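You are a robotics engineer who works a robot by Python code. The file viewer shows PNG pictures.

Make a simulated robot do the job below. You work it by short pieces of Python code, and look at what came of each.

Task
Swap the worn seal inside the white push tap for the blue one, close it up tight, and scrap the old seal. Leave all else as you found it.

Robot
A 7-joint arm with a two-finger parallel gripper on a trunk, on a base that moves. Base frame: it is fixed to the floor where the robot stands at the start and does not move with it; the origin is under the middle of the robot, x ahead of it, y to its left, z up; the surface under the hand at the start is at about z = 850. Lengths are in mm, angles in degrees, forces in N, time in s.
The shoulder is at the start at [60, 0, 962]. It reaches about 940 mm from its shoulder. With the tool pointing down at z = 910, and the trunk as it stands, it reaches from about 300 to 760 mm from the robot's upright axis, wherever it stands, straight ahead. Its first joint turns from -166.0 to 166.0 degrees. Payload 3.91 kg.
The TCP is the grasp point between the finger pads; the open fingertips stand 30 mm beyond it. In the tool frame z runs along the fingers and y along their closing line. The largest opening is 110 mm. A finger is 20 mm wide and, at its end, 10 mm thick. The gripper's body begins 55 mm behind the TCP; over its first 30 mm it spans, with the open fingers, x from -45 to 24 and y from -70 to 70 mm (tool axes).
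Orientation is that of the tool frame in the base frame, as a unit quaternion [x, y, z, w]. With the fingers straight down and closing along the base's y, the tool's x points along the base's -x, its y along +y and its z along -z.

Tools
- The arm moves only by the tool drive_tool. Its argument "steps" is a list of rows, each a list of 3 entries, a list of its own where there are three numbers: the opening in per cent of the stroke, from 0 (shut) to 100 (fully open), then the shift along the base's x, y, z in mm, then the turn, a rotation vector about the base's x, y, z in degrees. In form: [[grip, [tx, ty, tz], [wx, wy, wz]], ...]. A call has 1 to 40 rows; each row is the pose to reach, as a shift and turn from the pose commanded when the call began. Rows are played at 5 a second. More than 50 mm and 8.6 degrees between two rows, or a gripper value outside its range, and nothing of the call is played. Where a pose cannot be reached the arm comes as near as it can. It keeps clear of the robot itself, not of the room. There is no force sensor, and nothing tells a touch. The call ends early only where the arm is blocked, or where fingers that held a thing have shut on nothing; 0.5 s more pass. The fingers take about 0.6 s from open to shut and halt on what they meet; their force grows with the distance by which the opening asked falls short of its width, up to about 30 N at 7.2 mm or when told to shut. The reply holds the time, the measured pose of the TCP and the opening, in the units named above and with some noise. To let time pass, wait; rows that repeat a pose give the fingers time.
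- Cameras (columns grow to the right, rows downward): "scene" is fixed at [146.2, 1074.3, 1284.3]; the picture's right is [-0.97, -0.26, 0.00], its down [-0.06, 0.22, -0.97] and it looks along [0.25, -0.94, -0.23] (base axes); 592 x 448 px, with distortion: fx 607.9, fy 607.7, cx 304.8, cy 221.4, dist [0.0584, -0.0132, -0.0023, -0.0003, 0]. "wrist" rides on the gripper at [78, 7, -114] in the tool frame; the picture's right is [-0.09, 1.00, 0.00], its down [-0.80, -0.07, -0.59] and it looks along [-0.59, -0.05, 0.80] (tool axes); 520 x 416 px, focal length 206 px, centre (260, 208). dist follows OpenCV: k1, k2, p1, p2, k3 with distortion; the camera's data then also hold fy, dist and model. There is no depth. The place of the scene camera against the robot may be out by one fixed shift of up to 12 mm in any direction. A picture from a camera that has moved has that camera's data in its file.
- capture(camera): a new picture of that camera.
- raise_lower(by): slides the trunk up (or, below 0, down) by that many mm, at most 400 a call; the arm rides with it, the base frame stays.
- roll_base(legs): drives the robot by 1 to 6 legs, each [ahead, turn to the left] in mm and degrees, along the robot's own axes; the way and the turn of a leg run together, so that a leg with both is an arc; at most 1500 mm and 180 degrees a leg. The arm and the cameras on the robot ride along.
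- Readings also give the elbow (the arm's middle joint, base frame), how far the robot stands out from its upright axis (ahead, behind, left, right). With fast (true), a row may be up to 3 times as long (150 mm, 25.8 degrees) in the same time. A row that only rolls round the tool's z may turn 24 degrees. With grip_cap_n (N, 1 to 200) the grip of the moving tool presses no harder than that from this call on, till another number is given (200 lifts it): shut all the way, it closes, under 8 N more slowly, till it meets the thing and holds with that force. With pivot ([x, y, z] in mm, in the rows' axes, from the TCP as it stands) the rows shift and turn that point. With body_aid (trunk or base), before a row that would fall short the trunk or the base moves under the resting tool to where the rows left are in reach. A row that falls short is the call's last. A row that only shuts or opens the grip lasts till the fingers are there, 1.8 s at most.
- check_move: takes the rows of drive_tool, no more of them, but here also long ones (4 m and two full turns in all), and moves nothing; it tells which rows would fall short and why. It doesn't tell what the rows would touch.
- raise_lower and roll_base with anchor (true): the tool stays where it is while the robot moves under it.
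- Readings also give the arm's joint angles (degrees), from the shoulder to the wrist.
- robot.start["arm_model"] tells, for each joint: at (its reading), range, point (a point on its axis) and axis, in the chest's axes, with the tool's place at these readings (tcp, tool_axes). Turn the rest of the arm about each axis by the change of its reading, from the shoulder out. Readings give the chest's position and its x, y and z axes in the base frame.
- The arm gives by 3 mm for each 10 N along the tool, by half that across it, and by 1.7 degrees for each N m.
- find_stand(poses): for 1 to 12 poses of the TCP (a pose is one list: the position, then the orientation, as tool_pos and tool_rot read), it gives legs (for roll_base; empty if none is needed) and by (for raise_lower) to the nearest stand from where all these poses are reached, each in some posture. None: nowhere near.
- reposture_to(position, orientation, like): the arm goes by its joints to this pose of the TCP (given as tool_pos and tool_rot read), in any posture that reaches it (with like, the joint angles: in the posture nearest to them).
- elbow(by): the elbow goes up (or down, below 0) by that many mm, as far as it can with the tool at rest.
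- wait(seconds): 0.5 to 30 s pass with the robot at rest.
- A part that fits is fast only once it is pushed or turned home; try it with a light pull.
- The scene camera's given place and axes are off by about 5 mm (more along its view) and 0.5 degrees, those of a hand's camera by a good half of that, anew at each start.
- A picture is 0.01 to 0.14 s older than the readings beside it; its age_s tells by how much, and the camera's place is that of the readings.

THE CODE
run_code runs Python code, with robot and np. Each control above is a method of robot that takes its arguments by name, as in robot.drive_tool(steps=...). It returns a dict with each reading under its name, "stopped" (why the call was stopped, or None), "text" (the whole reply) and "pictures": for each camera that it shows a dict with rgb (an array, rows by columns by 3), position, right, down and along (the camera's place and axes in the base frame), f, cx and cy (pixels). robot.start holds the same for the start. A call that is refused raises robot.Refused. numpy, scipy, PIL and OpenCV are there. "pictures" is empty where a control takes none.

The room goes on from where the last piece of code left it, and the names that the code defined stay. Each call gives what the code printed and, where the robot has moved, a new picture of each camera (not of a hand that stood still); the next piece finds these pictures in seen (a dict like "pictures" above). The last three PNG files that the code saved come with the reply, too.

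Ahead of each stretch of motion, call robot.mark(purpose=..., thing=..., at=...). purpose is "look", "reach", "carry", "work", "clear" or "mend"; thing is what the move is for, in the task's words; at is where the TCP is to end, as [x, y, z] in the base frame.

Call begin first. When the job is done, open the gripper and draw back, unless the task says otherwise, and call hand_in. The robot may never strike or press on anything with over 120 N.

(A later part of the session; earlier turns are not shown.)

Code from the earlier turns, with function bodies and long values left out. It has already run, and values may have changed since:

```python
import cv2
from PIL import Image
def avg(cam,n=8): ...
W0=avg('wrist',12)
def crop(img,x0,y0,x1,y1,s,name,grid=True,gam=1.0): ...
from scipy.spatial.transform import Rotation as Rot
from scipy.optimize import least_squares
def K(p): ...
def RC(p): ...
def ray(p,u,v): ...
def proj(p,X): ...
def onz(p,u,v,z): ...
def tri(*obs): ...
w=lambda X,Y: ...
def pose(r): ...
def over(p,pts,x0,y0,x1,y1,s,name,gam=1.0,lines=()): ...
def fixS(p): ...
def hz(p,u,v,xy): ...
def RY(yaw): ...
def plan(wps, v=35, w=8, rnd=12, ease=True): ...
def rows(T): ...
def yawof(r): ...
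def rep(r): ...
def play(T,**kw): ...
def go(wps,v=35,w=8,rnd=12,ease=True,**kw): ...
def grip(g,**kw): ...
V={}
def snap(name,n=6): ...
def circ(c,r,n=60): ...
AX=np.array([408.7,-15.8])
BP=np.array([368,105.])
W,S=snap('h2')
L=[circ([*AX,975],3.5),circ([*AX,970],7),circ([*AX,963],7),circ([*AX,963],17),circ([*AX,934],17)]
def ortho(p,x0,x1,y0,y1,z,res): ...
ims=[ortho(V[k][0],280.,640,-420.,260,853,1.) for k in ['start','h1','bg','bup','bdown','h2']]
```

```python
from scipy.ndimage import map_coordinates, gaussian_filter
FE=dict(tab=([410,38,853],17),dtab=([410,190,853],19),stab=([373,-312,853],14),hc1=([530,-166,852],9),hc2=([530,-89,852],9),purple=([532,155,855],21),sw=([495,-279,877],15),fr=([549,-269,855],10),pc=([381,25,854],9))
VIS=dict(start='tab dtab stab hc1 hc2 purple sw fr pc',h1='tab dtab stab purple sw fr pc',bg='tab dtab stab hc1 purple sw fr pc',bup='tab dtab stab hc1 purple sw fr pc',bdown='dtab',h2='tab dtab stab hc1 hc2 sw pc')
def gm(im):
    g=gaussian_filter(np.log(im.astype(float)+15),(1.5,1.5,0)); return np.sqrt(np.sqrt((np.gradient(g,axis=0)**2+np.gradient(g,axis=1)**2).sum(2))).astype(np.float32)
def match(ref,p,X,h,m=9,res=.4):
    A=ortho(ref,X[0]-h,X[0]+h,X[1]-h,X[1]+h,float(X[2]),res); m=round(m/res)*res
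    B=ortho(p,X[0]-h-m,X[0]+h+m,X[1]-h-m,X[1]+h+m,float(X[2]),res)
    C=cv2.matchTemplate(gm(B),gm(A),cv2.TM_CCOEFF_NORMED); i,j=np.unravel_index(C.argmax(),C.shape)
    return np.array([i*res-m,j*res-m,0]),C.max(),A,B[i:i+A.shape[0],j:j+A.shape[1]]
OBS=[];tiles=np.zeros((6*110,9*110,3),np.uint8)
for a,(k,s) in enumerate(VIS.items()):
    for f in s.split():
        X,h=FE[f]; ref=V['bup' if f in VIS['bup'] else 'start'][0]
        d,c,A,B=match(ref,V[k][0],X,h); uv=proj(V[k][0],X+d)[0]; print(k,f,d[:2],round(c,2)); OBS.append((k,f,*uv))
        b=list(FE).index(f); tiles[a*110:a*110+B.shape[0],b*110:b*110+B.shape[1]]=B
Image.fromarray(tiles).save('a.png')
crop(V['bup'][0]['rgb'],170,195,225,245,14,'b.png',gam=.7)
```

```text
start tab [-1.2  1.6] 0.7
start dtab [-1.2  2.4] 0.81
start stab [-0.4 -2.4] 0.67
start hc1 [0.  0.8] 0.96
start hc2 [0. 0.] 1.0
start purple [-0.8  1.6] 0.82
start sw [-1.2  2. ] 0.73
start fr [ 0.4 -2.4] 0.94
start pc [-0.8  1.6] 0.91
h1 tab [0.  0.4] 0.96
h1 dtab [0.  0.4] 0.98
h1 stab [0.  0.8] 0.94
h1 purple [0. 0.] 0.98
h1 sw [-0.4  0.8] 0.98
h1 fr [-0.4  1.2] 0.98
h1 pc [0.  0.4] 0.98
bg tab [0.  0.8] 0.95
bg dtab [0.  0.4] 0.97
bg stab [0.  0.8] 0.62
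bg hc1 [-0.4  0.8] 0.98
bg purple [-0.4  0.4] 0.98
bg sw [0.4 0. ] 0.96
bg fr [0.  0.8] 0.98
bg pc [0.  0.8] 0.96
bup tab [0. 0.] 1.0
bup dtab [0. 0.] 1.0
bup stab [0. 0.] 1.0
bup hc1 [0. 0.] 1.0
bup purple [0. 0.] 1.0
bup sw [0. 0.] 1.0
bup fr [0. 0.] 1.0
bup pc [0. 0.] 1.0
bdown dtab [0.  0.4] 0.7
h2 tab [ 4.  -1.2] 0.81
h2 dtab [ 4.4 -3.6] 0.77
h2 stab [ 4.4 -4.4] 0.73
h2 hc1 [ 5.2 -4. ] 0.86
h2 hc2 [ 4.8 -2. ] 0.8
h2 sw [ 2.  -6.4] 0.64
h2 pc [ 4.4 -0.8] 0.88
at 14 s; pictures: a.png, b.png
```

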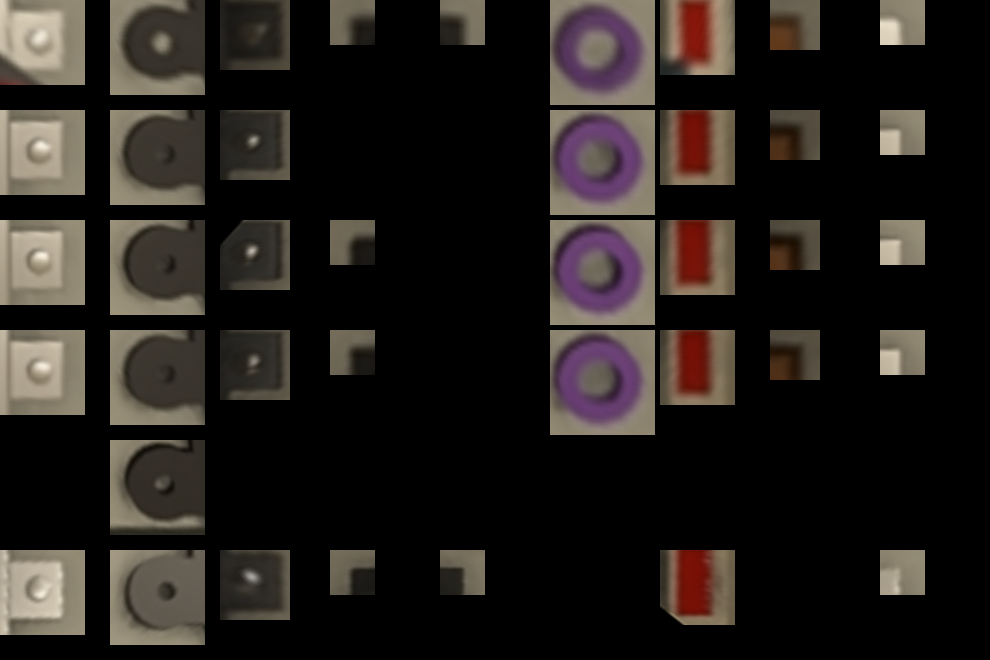

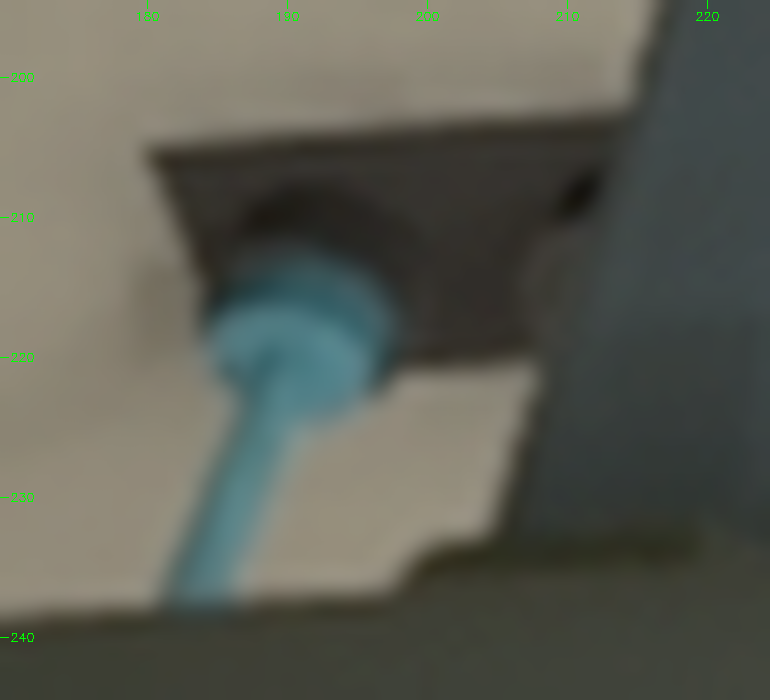

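```python
MAN=[('h2','stem',261.3,169.9),('bdown','stem',19.3,403.8),('start','btn',338.6,130.8),('h1','btn',259.9,169.9),('bg','btn',261.3,189.2),
 ('start','blue',253.4,197.4),('h2','blue',485,13.4),('h2','seal',443,20.7),('bup','seal',190.5,221),
 ('start','bp1',308.7,159.9),('h1','bp1',240.5,199.9),('h2','bp1',315.4,94.8),('start','bp2',344.3,157),('h1','bp2',289.3,196.2),('h2','bp2',244.4,73.3),('bdown','pc0',169.3,199.2),('start','pc0',342,91),('h2','pc0',227.3,141.6),('bdown','pc1',81.8,206.2),('start','pc1',297.2,95.6),
 ('bdown','scr',192.7,224.3),('h2','scr',221.3,116.8),('h1','scr',299,123.4),('start','scr',346.6,108.2)]
# edge points on circles round the tap's axis: (view,circle,u,v)
EDG=[('h2','ct',242.1,164),('h2','ct',282,163),('h2','ct',261.5,182.3),('h2','ct',262,144.3),('bup','ct',242.1,159),('bup','ct',279.2,159),('bup','ct',260.5,142.5),('h1','ct',241.4,160),('h1','ct',278.9,160),('h1','ct',260,143.5),('bg','ct',261,157.6),('bdown','ct',16,360.3),('bdown','ct',40,362.5),
 ('h2','cb',262,132.8),('bup','cb',260.5,131.9),('h1','cb',260,132.7),('bg','cb',261,142.8),('bdown','cb',66,298.4),('bdown','cb',83,300.8),('bdown','cb',50,301.3)]
ONAX=['stem','btn']
def BA(verbose=True):
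    global MT,MR,VC,PT,AXE,CIR
    O=OBS+MAN; views=[k for k in V if any(o[0]==k for o in O)]; pts=sorted({o[1] for o in O}); cs=sorted({e[1] for e in EDG})
    t0=np.mean([V[k][0]['tR'].inv().apply(V[k][0]['position']-V[k][0]['tp']) for k in V],0)
    r0=Rot.concatenate([V[k][0]['tR'].inv()*Rot.from_matrix(RC(V[k][0]).T) for k in V]).mean()
    X0=np.array([tri(*[(V[o[0]][0],o[2],o[3]) for o in O if o[1]==f])[0] if f not in FE else FE[f][0] for f in pts],float)
    x0=np.r_[np.zeros(7),410,-16,np.zeros(6*len(views)),X0.ravel(),np.tile([950,17],len(cs))]
    def un(x):
        mt=t0+x[:3];mr=r0*Rot.from_rotvec(x[3:6],degrees=True);C={}
        for i,k in enumerate(views):
            c=V[k][0];d=x[9+6*i:15+6*i]
            Rt=Rot.concatenate([c['tR'],Rot.from_matrix(RC(c).T)*r0.inv()]).mean() if 'Rm' not in c else c['Rm']; c['Rm']=Rt
            pt=(c['tp']+c['position']-Rt.apply(t0))/2+d[:3]; Rt=Rot.from_rotvec(d[3:],degrees=True)*Rt
            M=(Rt*mr).as_matrix(); C[k]=dict(c,position=pt+Rt.apply(mt),right=M[:,0],down=M[:,1],along=M[:,2],tp=pt,tR=Rt,f=206.2+x[6],cx=259.5,cy=207.5)
        n=9+6*len(views); return mt,mr,C,dict(zip(pts,x[n:n+3*len(pts)].reshape(-1,3))),dict(zip(cs,x[n+3*len(pts):].reshape(-1,2)))
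    def res(x):
        mt,mr,C,P_,ci=un(x);r=[]
        for k,f,u,v in O:
            c=C[k];q=RC(c)@(P_[f]-c['position']); r+=list((q[:2]/q[2]*c['f']+[259.5-u,207.5-v])/.4)
        for k,f,u,v in EDG:
            c=C[k];d=RC(c).T@[(u-259.5)/c['f'],(v-207.5)/c['f'],1]; X=c['position']+d*(ci[f][0]-c['position'][2])/d[2]
            r.append((np.linalg.norm(X[:2]-x[7:9])-ci[f][1])/.4*abs(d[2])/np.linalg.norm(d))
        for f in ONAX: r+=list((P_[f][:2]-x[7:9])/.3)
        r+=list(x[:3]/2.5)+list(x[3:6]/.3)+[x[6]/.5]+list((x[9:9+6*len(views)].reshape(-1,6)/[.5,.5,.5,.1,.1,.1]).ravel())
        return np.array(r)
    s=least_squares(res,x0,loss='soft_l1',f_scale=2,max_nfev=40); MT,MR,VC,PT,CIR=un(s.x); AXE=s.x[7:9]
    globals().update(T0=t0,R0m=r0,FF=206.2+s.x[6])
    sd=np.sqrt(np.diag(np.linalg.pinv(s.jac.T@s.jac)))
    print('rms',np.sqrt(np.mean(s.fun**2)),'mount',s.x[:7],'axis',AXE,'sd',sd[:9])
    if verbose:
        for k in views: print(k,VC[k]['tp'],'read',V[k][0]['tp'],'cam',V[k][0]['position']-V[k][0]['Rm'].apply(t0))
        print(PT);print(CIR)
BA()
c=VC['h1'];print(proj(c,[c['tp']+c['tR'].apply([x,y,30]) for x in(10,-10) for y in(-24.4,24.4)]))
```

```text
rms 1.1193948980225077 mount [ 0.61  0.16 -0.06 -0.25 -0.48  0.1  -0.2 ] axis [410.48 -16.23] sd [0.57 0.5  2.5  0.11 0.15 0.17 0.43 0.33 0.34]
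start [ 393.79 -121.93 1156.1 ] read [ 393.2 -121.6 1156.5] cam [ 393.82 -121.93 1155.63]
h1 [ 407.72  -14.96 1029.36] read [ 407.8  -14.7 1029.7] cam [ 408.15  -15.5  1029.06]
bg [407.87 -16.2  998.16] read [407.8 -16.1 999.3] cam [408.05 -15.98 998.07]
bup [ 408.12  -15.91 1029.77] read [ 407.6  -16.  1029.4] cam [ 408.42  -16.59 1029.68]
bdown [367.87 103.19 883.35] read [367.9 103.1 882.7] cam [368.01 103.65 883.63]
h2 [ 408.97  -16.05 1015.56] read [ 407.8  -16.2 1015.2] cam [ 410.11  -15.9  1015.81]
{'blue': array([ 550.45, -151.77,  917.16]), 'bp1': array([469.7 , -46.17, 936.44]), 'bp2': array([469.46,  13.58, 936.79]), 'btn': array([410.39, -16.23, 980.  ]), 'dtab': array([412.21, 189.8 , 851.69]), 'fr': array([ 554.04, -277.36,  851.03]), 'hc1': array([ 532.22, -169.24,  851.53]), 'hc2': array([532.61, -91.27, 849.97]), 'pc': array([382.42,  24.88, 852.32]), 'pc0': array([381.13,  23.79, 852.79]), 'pc1': array([381.43, -55.23, 852.56]), 'purple': array([535.86, 155.08, 852.9 ]), 'scr': array([410.26,  35.88, 853.38]), 'seal': array([ 550.38, -151.24,  873.22]), 'stab': array([ 372.7 , -319.1 ,  849.74]), 'stem': array([410.73, -15.93, 974.92]), 'sw': array([ 493.46, -279.38,  880.94]), 'tab': array([411.55,  37.68, 852.01])}
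{'cb': array([923.81,  14.89]), 'ct': array([963.02,  17.52])}
[[228.01 169.38]
 [292.15 163.95]
 [232.5  191.46]
 [292.13 186.8 ]]
at 14 s; pictures: none, as the robot has not moved
```

```python
AX=np.array([410.6,-16.0])
robot.mark(purpose='reach',thing='grey cap of the push tap',at=[*AX,971])
go([(*AX,971,-160,48)],v=22)
grip(0)
W,S=snap('cg')
crop(W['rgb'],210,130,320,240,8,'a.png',gam=.7)
robot.mark(purpose='work',thing='grey cap of the push tap',at=[*AX,974])
try: r=go([(*AX,974,160,0)],w=16)
except robot.Refused as e:
    print(e); r=go([(*AX,971,160,0)],w=16)
W,S=snap('cu')
crop(W['rgb'],210,130,320,240,8,'b.png',gam=.7)
Image.fromarray(np.hstack([crop(V[k][1]['rgb'],285,210,340,290,10,None,gam=.8) for k in('cg','cu')])).save('c.png')
```

```text
t 14.9 pos [410.4, -17.3, 970.9] cmd [410.6 -16.  971. ] yaw -160.0/-160.0 tilt [ 0.13 -0.09] open 48.3 j [11.4, 0.4, 8.7, 123.7, -0.1, 56.1, 157.3] stop None
t 15.5 pos [409.5, -16.3, 971.3] cmd [410.6 -16.  971. ] yaw -160.0/-160.0 tilt [ 0.13 -0.09] open 35.0 j [11.4, 0.4, 8.7, 123.8, 0.0, 56.1, 157.3] stop None
t 20.4 pos [408.8, -15.5, 972.1] cmd [410.6 -16.  974. ] yaw 160.2/160.0 tilt [ 0.21 -0.15] open 35.0 j [9.8, 0.2, 7.0, 123.6, 0.3, 56.4, -163.1] stop None
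at 20 s; pictures: scene, wrist, a.png, b.png, c.png
```

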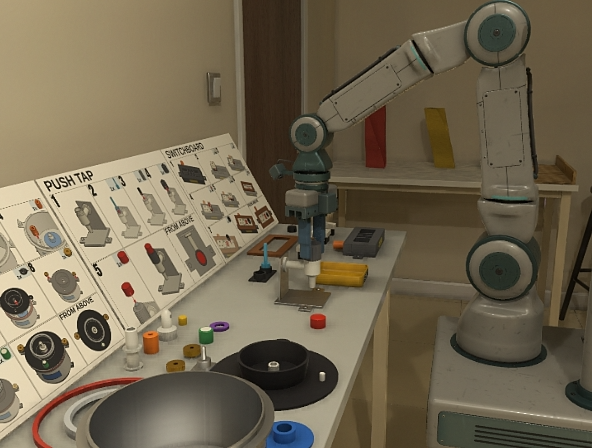

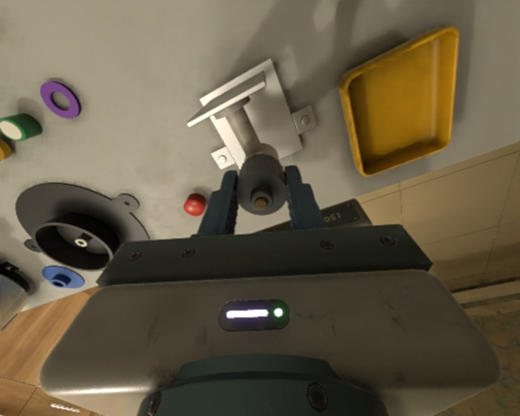

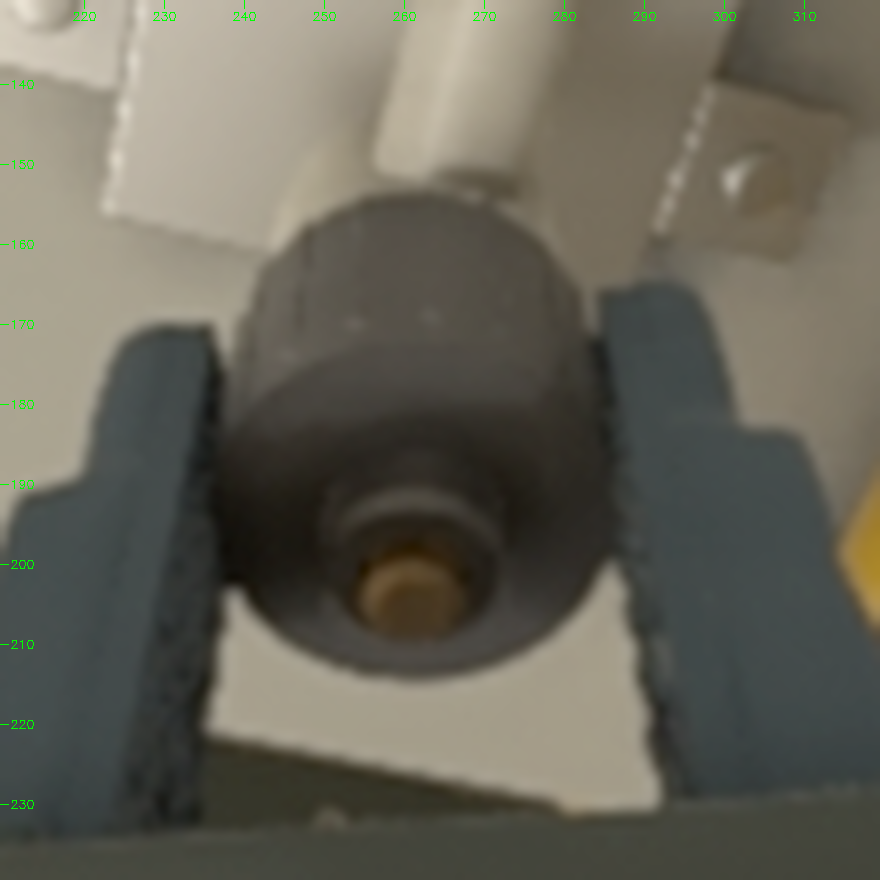

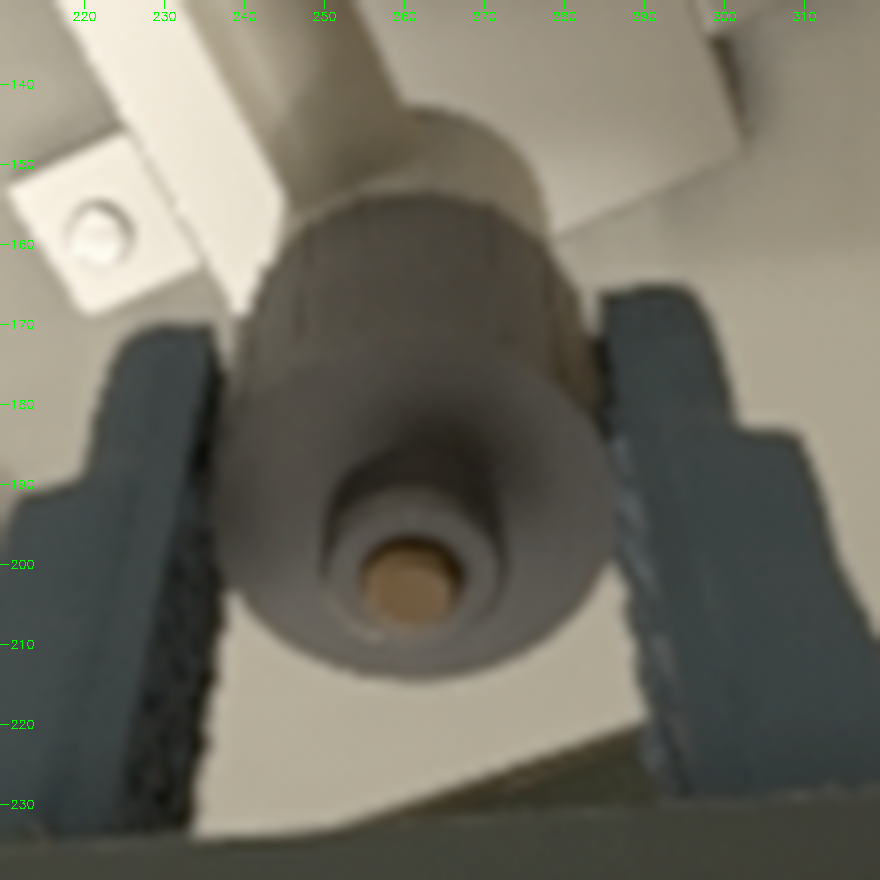

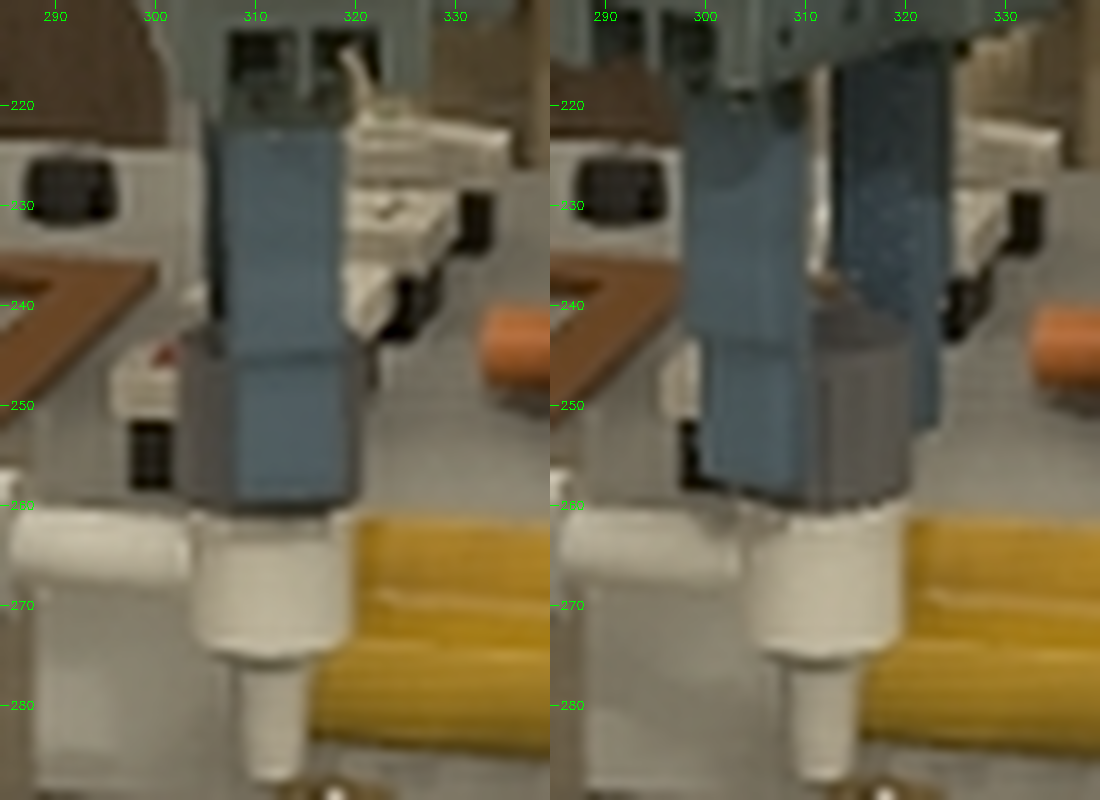

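```python
def campos(c): return c['position']-(Rot.from_matrix(RC(c).T)*R0m.inv()).apply(T0)
for k in('cg','cu'): print(campos(V[k][0]))
robot.mark(purpose='work',thing='grey cap of the push tap',at=[410,-15.8,979])
r=go([(410,-15.8,979,160,0)],v=4)
W,S=snap('cp');print(campos(W))
crop(W['rgb'],210,130,320,240,8,'b.png',gam=.7)
Image.fromarray(np.hstack([crop(V[k][1]['rgb'],285,210,340,290,10,None,gam=.8) for k in('cu','cp')])).save('c.png')
```

```text
[412.12 -16.98 969.51]
[411.27 -16.97 971.85]
t 21.0 pos [408.8, -15.5, 972.1] cmd [410.  -15.8 979. ] yaw 160.2/160.0 tilt [ 0.21 -0.15] open 35.0 j [9.8, 0.1, 7.0, 123.7, 0.2, 56.4, -163.1] stop None
[411.33 -16.91 971.87]
at 21 s; pictures: scene, wrist, b.png, c.png
```

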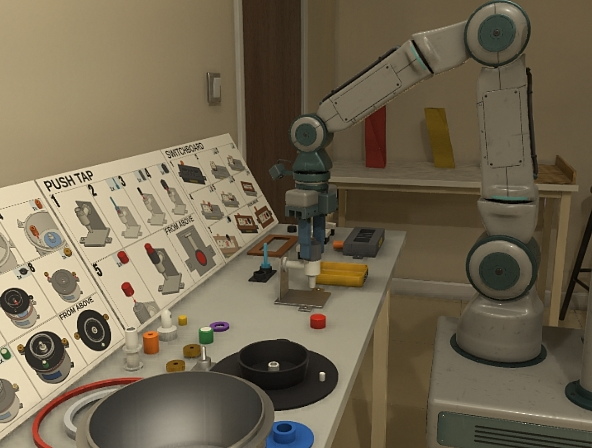

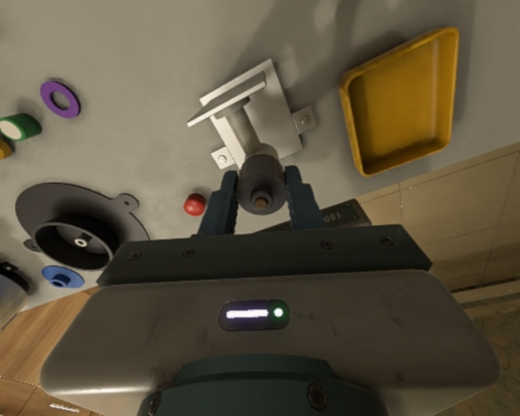

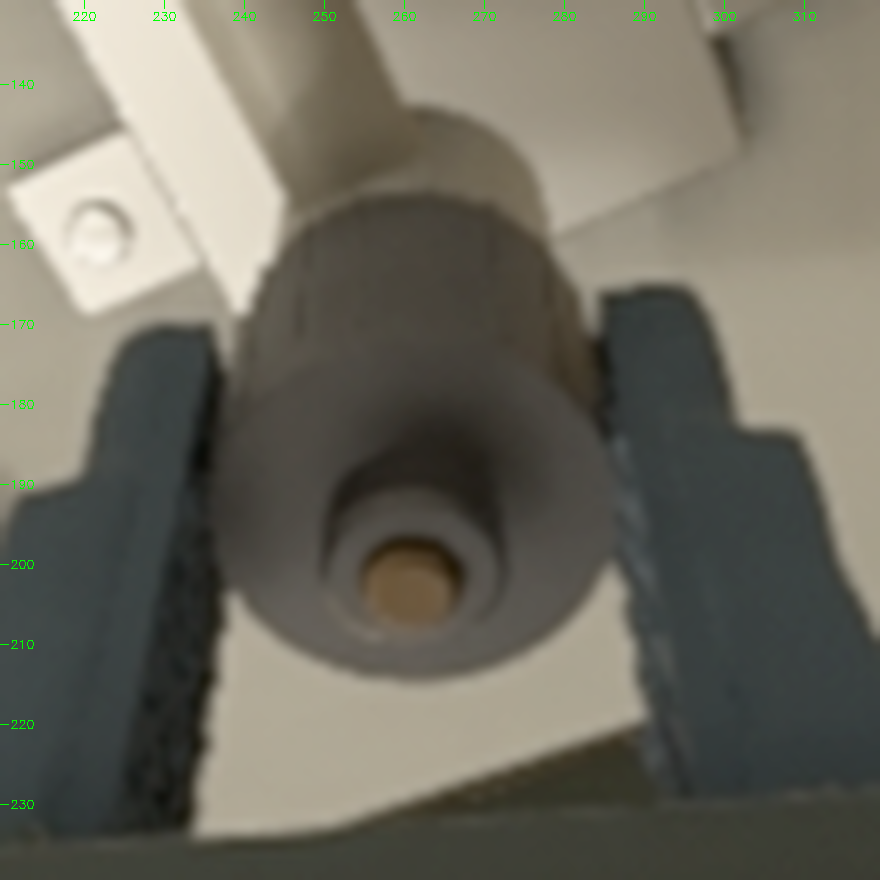

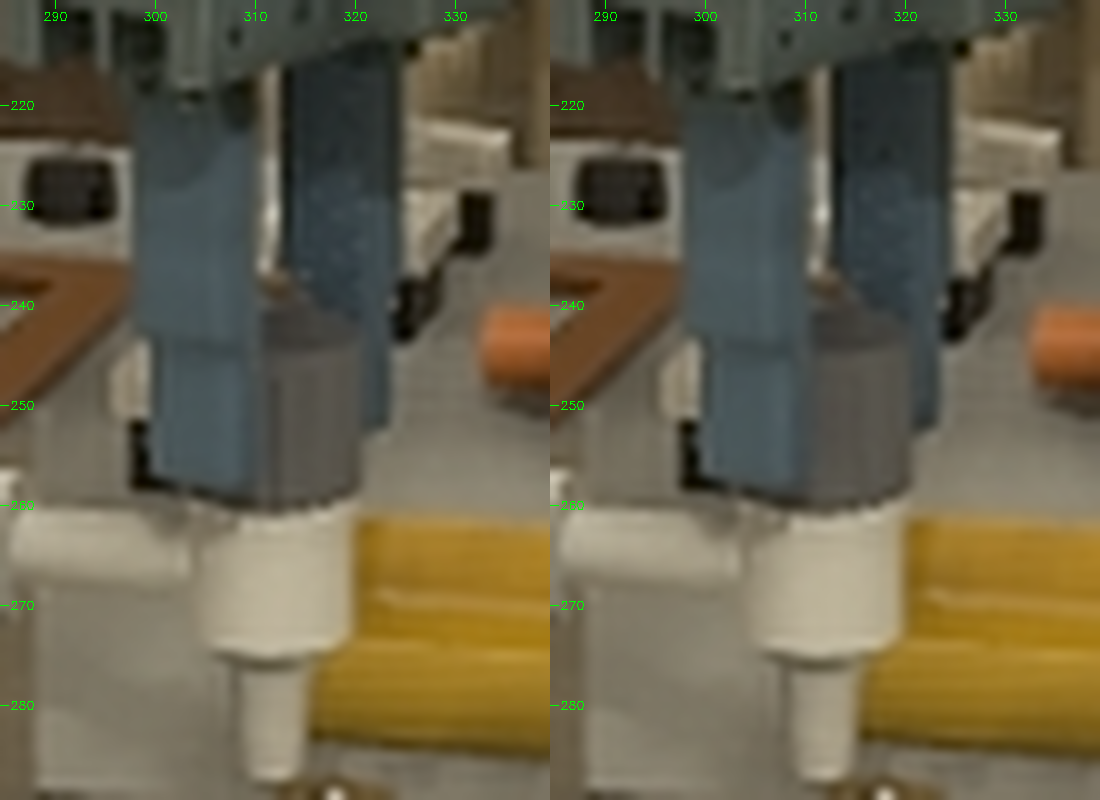

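```python
AX=np.array([410.3,-16.0])
robot.mark(purpose='work',thing='grey cap of the push tap',at=[*AX,972.5])
play([[*AX,972.5,160,0],[*AX,972.5,160,48]])
go([(*AX,972.5,-160,48)],w=23)
grip(0)
W,S=snap('cg2');print(campos(W))
robot.mark(purpose='work',thing='grey cap of the push tap',at=[*AX,977.5])
r=go([(*AX,977.5,0,0)],w=16)
W,S=snap('cu2');print(campos(W))
Image.fromarray(np.hstack([crop(V[k][0]['rgb'],220,130,305,240,7,None,gam=.7) for k in('cg2','cu2')])).save('b.png')
Image.fromarray(np.hstack([crop(V[k][1]['rgb'],285,210,340,290,10,None,gam=.8) for k in('cg2','cu2')])).save('c.png')
```

```text
t 21.7 pos [410.7, -17.2, 973.4] cmd [410.3 -16.  972.5] yaw 160.2/160.0 tilt [ 0.09 -0.13] open 48.0 j [9.7, 0.3, 7.0, 123.4, 0.2, 56.5, -163.0] stop None
t 25.3 pos [409.8, -15.9, 972.0] cmd [410.3 -16.  972.5] yaw -160.1/-160.0 tilt [ 0. -0.] open 48.0 j [7.1, 0.2, 4.4, 123.7, 0.0, 56.1, 157.3] stop None
t 26.1 pos [409.9, -15.8, 971.7] cmd [410.3 -16.  972.5] yaw -160.1/-160.0 tilt [0.11 0.02] open 35.1 j [7.1, 0.2, 4.4, 123.7, 0.1, 56.1, 157.3] stop None
[411.5  -16.32 972.03]
t 28.9 pos [409.7, -15.4, 974.1] cmd [410.3 -16.  977.5] yaw 0.0/0.0 tilt [0.   0.11] open 35.1 j [6.4, 0.1, 3.9, 123.7, -0.1, 56.3, -2.5] stop None
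[410.18 -15.5  972.42]
at 29 s; pictures: scene, wrist, b.png, c.png
```

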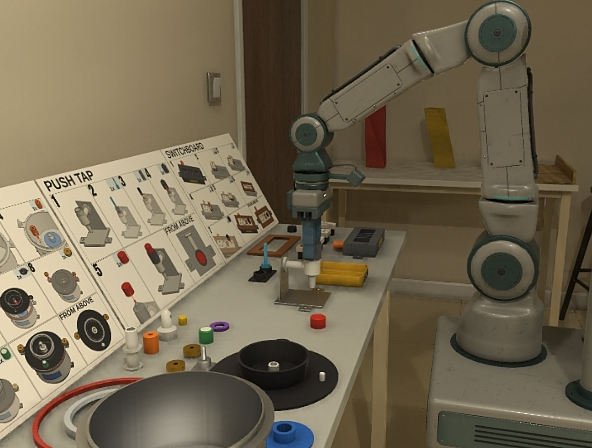

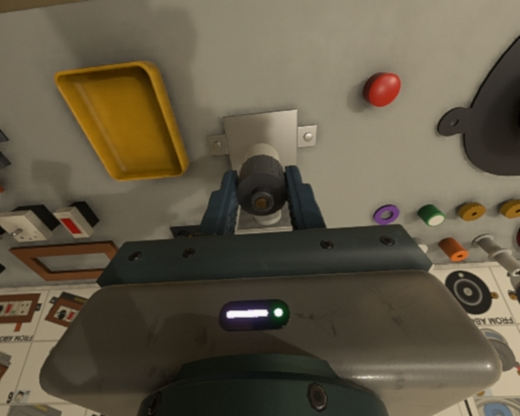

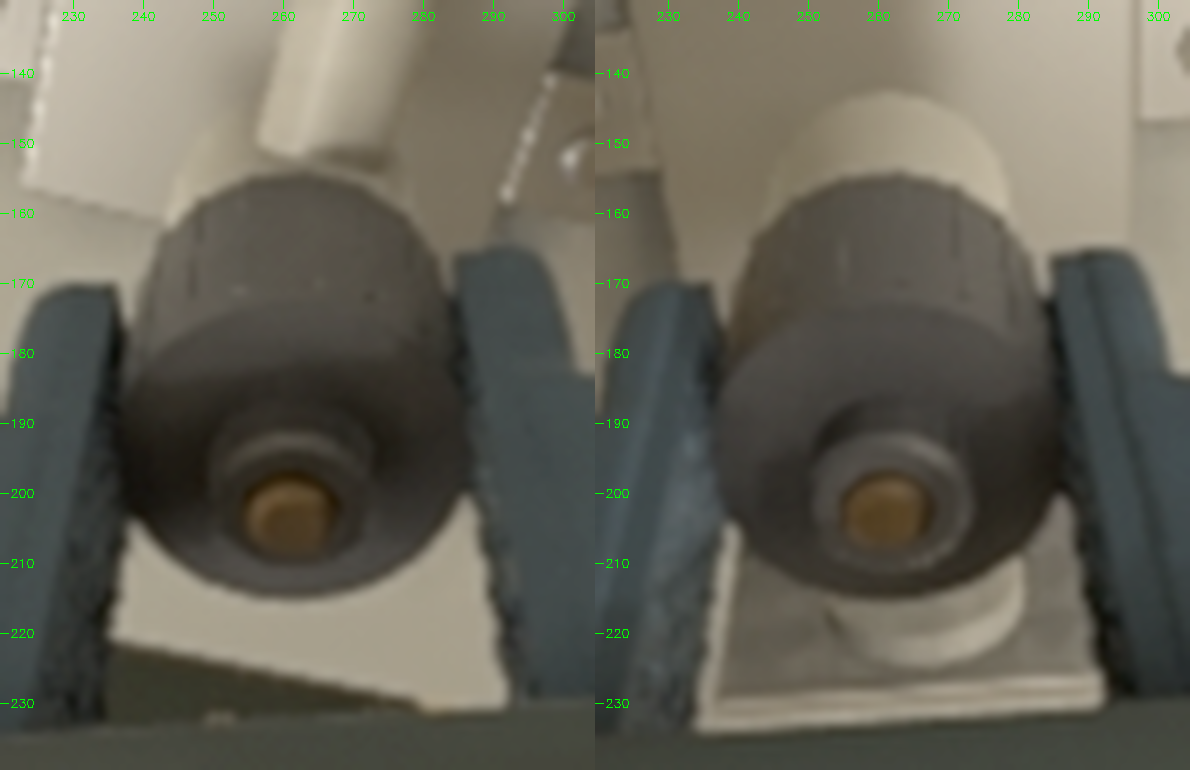

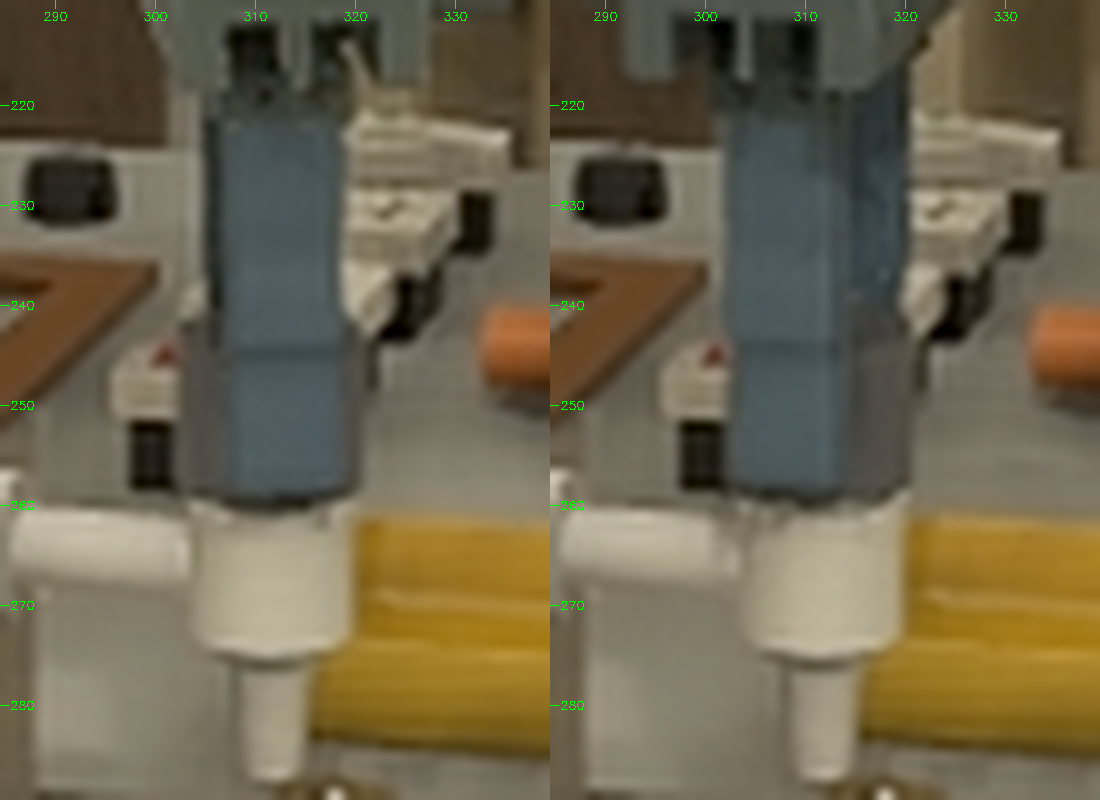

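```python
robot.mark(purpose='work',thing='grey cap of the push tap',at=[*AX,979])
r=go([(*AX,979,160,0)],w=16)
W,S=snap('cu3');print(campos(W))
Image.fromarray(np.hstack([crop(V[k][0]['rgb'],220,130,305,240,7,None,gam=.7) for k in('cu2','cu3')])).save('b.png')
Image.fromarray(np.hstack([crop(V[k][1]['rgb'],285,210,340,290,10,None,gam=.8) for k in('cu','cu3')])).save('c.png')
```

```text
t 31.7 pos [410.3, -16.1, 972.7] cmd [410.3 -16.  979. ] yaw 160.0/160.0 tilt [0.13 0.09] open 35.1 j [5.6, -0.1, 3.0, 123.6, 0.0, 56.4, -162.6] stop None
[411.3  -16.59 974.53]
at 32 s; pictures: scene, wrist, b.png, c.png
```

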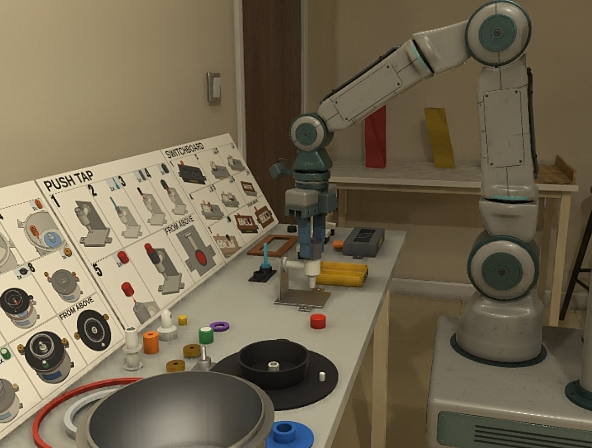

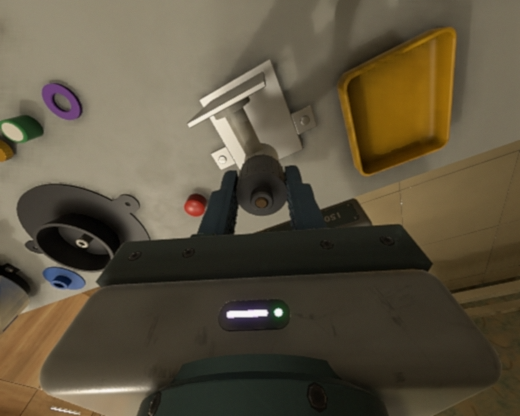

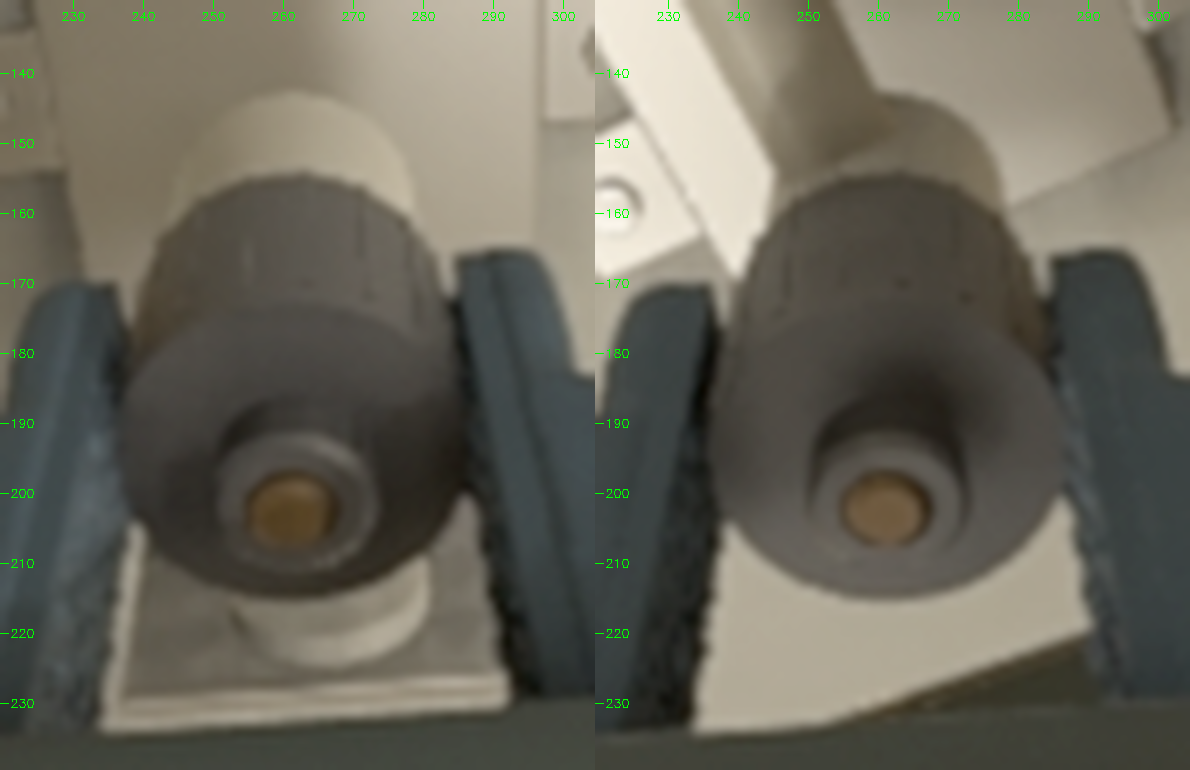

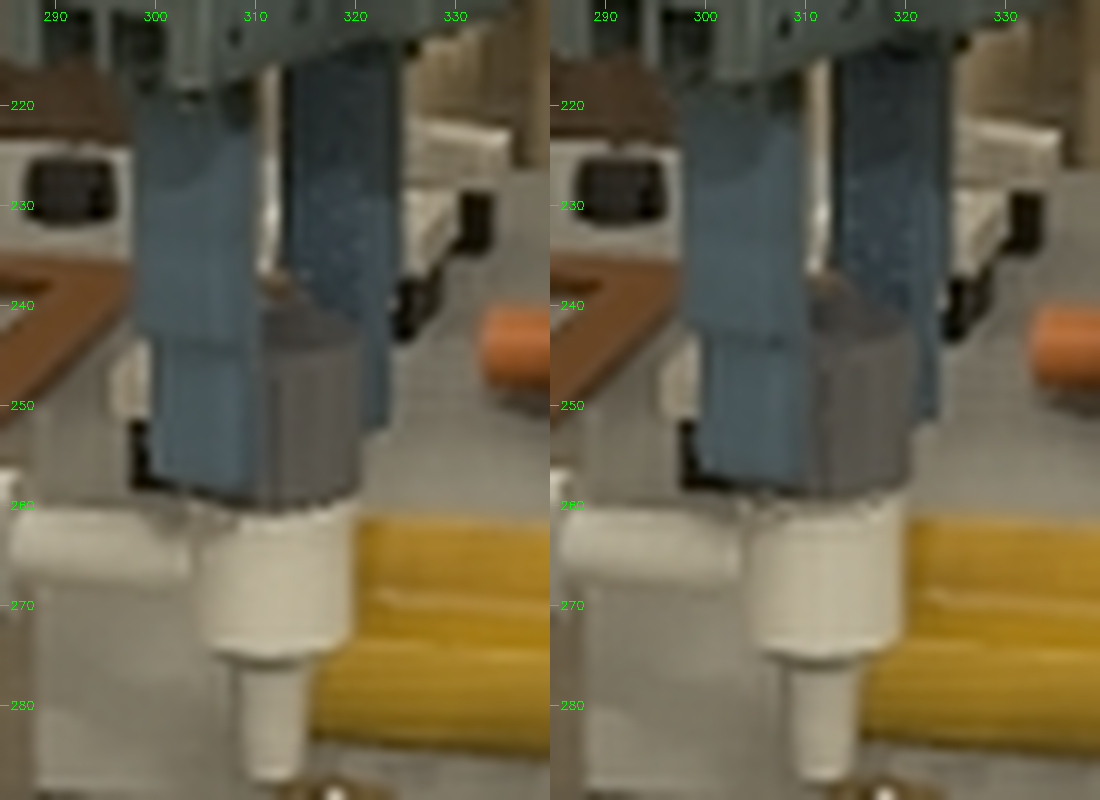

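```python
robot.mark(purpose='work',thing='grey cap of the push tap',at=[*AX,974])
play([[*AX,974,160,0],[*AX,974,160,48]])
go([(*AX,974,-160,48)],w=23)
grip(0)
W,S=snap('cg3');print(campos(W))
robot.mark(purpose='work',thing='grey cap of the push tap',at=[*AX,980])
r=go([(*AX,980,0,0)],w=16)
W,S=snap('cu4');print(campos(W))
Image.fromarray(np.hstack([crop(V[k][0]['rgb'],220,130,305,240,7,None,gam=.7) for k in('cg3','cu4')])).save('b.png')
Image.fromarray(np.hstack([crop(V[k][1]['rgb'],285,210,340,290,10,None,gam=.8) for k in('cu2','cu4')])).save('c.png')
```

```text
t 32.5 pos [410.6, -15.9, 974.8] cmd [410.3 -16.  974. ] yaw 160.2/160.0 tilt [-0.  0.] open 48.2 j [5.6, 0.0, 3.0, 123.5, -0.1, 56.5, -162.7] stop None
t 36.2 pos [411.0, -15.5, 975.2] cmd [410.3 -16.  974. ] yaw -160.2/-160.0 tilt [ 0.25 -0.07] open 48.2 j [4.3, 0.3, 1.7, 123.3, 0.1, 56.7, 157.5] stop None
t 36.7 pos [410.8, -15.7, 975.2] cmd [410.3 -16.  974. ] yaw -160.2/-160.0 tilt [ 0.25 -0.07] open 34.7 j [4.3, 0.3, 1.7, 123.3, 0.1, 56.7, 157.5] stop None
[412.45 -17.04 973.42]
t 39.5 pos [409.1, -16.0, 976.0] cmd [410.3 -16.  980. ] yaw 0.1/0.0 tilt [-0.11  0.11] open 34.6 j [3.7, -0.3, 1.1, 123.7, -0.1, 56.5, -2.6] stop None
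[408.49 -16.74 975.6 ]
at 40 s; pictures: scene, wrist, b.png, c.png
```

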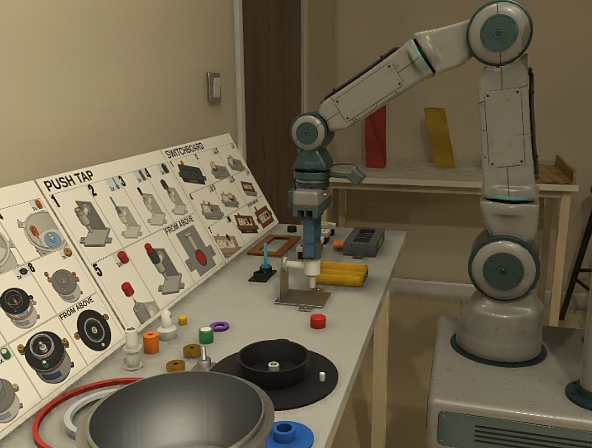

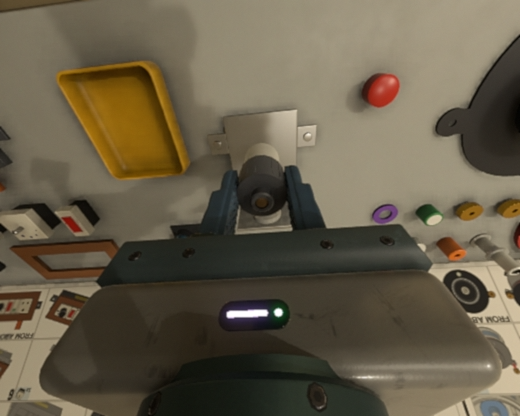

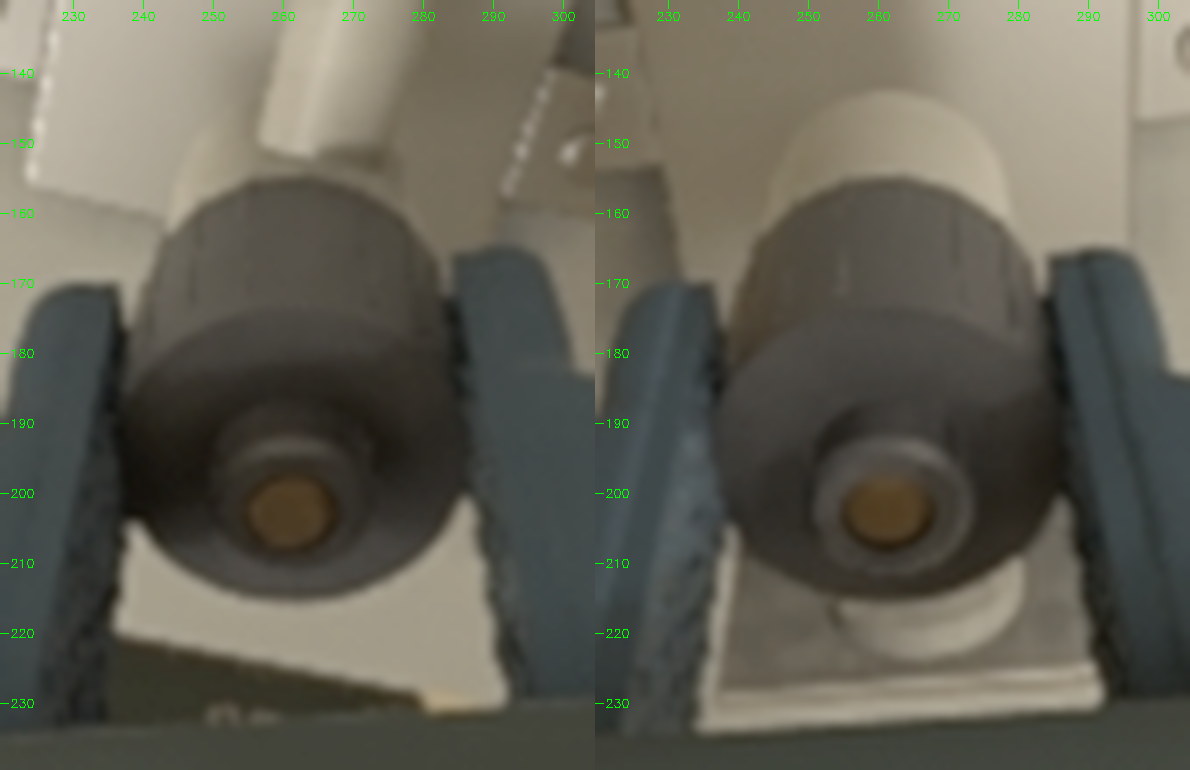

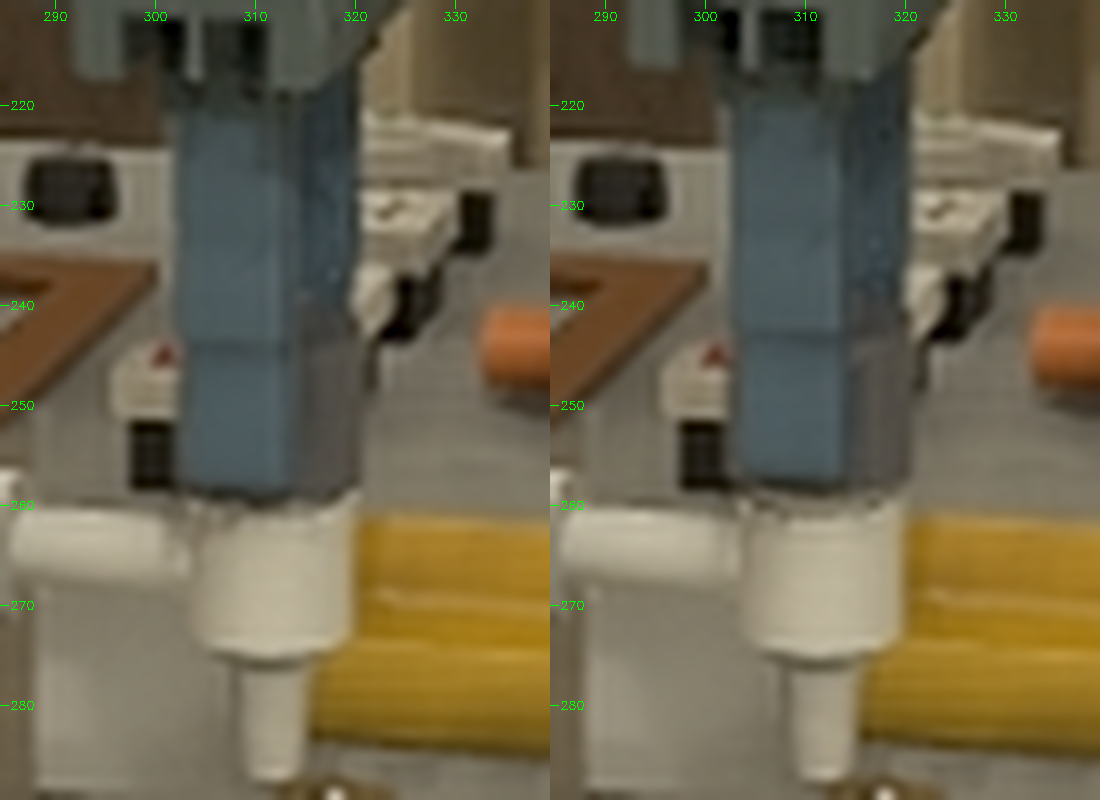

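```python
robot.mark(purpose='work',thing='grey cap of the push tap',at=[*AX,982])
r=go([(*AX,982,160,0)],w=16)
W,S=snap('cu5');print(campos(W))
Image.fromarray(np.hstack([crop(V[k][0]['rgb'],220,130,305,240,7,None,gam=.7) for k in('cu3','cu5')])).save('b.png')
Image.fromarray(np.hstack([crop(V[k][1]['rgb'],285,210,340,290,10,None,gam=.8) for k in('cu3','cu5')])).save('c.png')
```

```text
t 42.3 pos [411.1, -17.6, 976.5] cmd [410.3 -16.  982. ] yaw 159.9/160.0 tilt [-0.09  0.13] open 34.6 j [2.6, -0.2, -0.1, 123.4, 0.0, 56.7, -162.6] stop None
[412.13 -16.59 976.66]
at 42 s; pictures: scene, wrist, b.png, c.png
```

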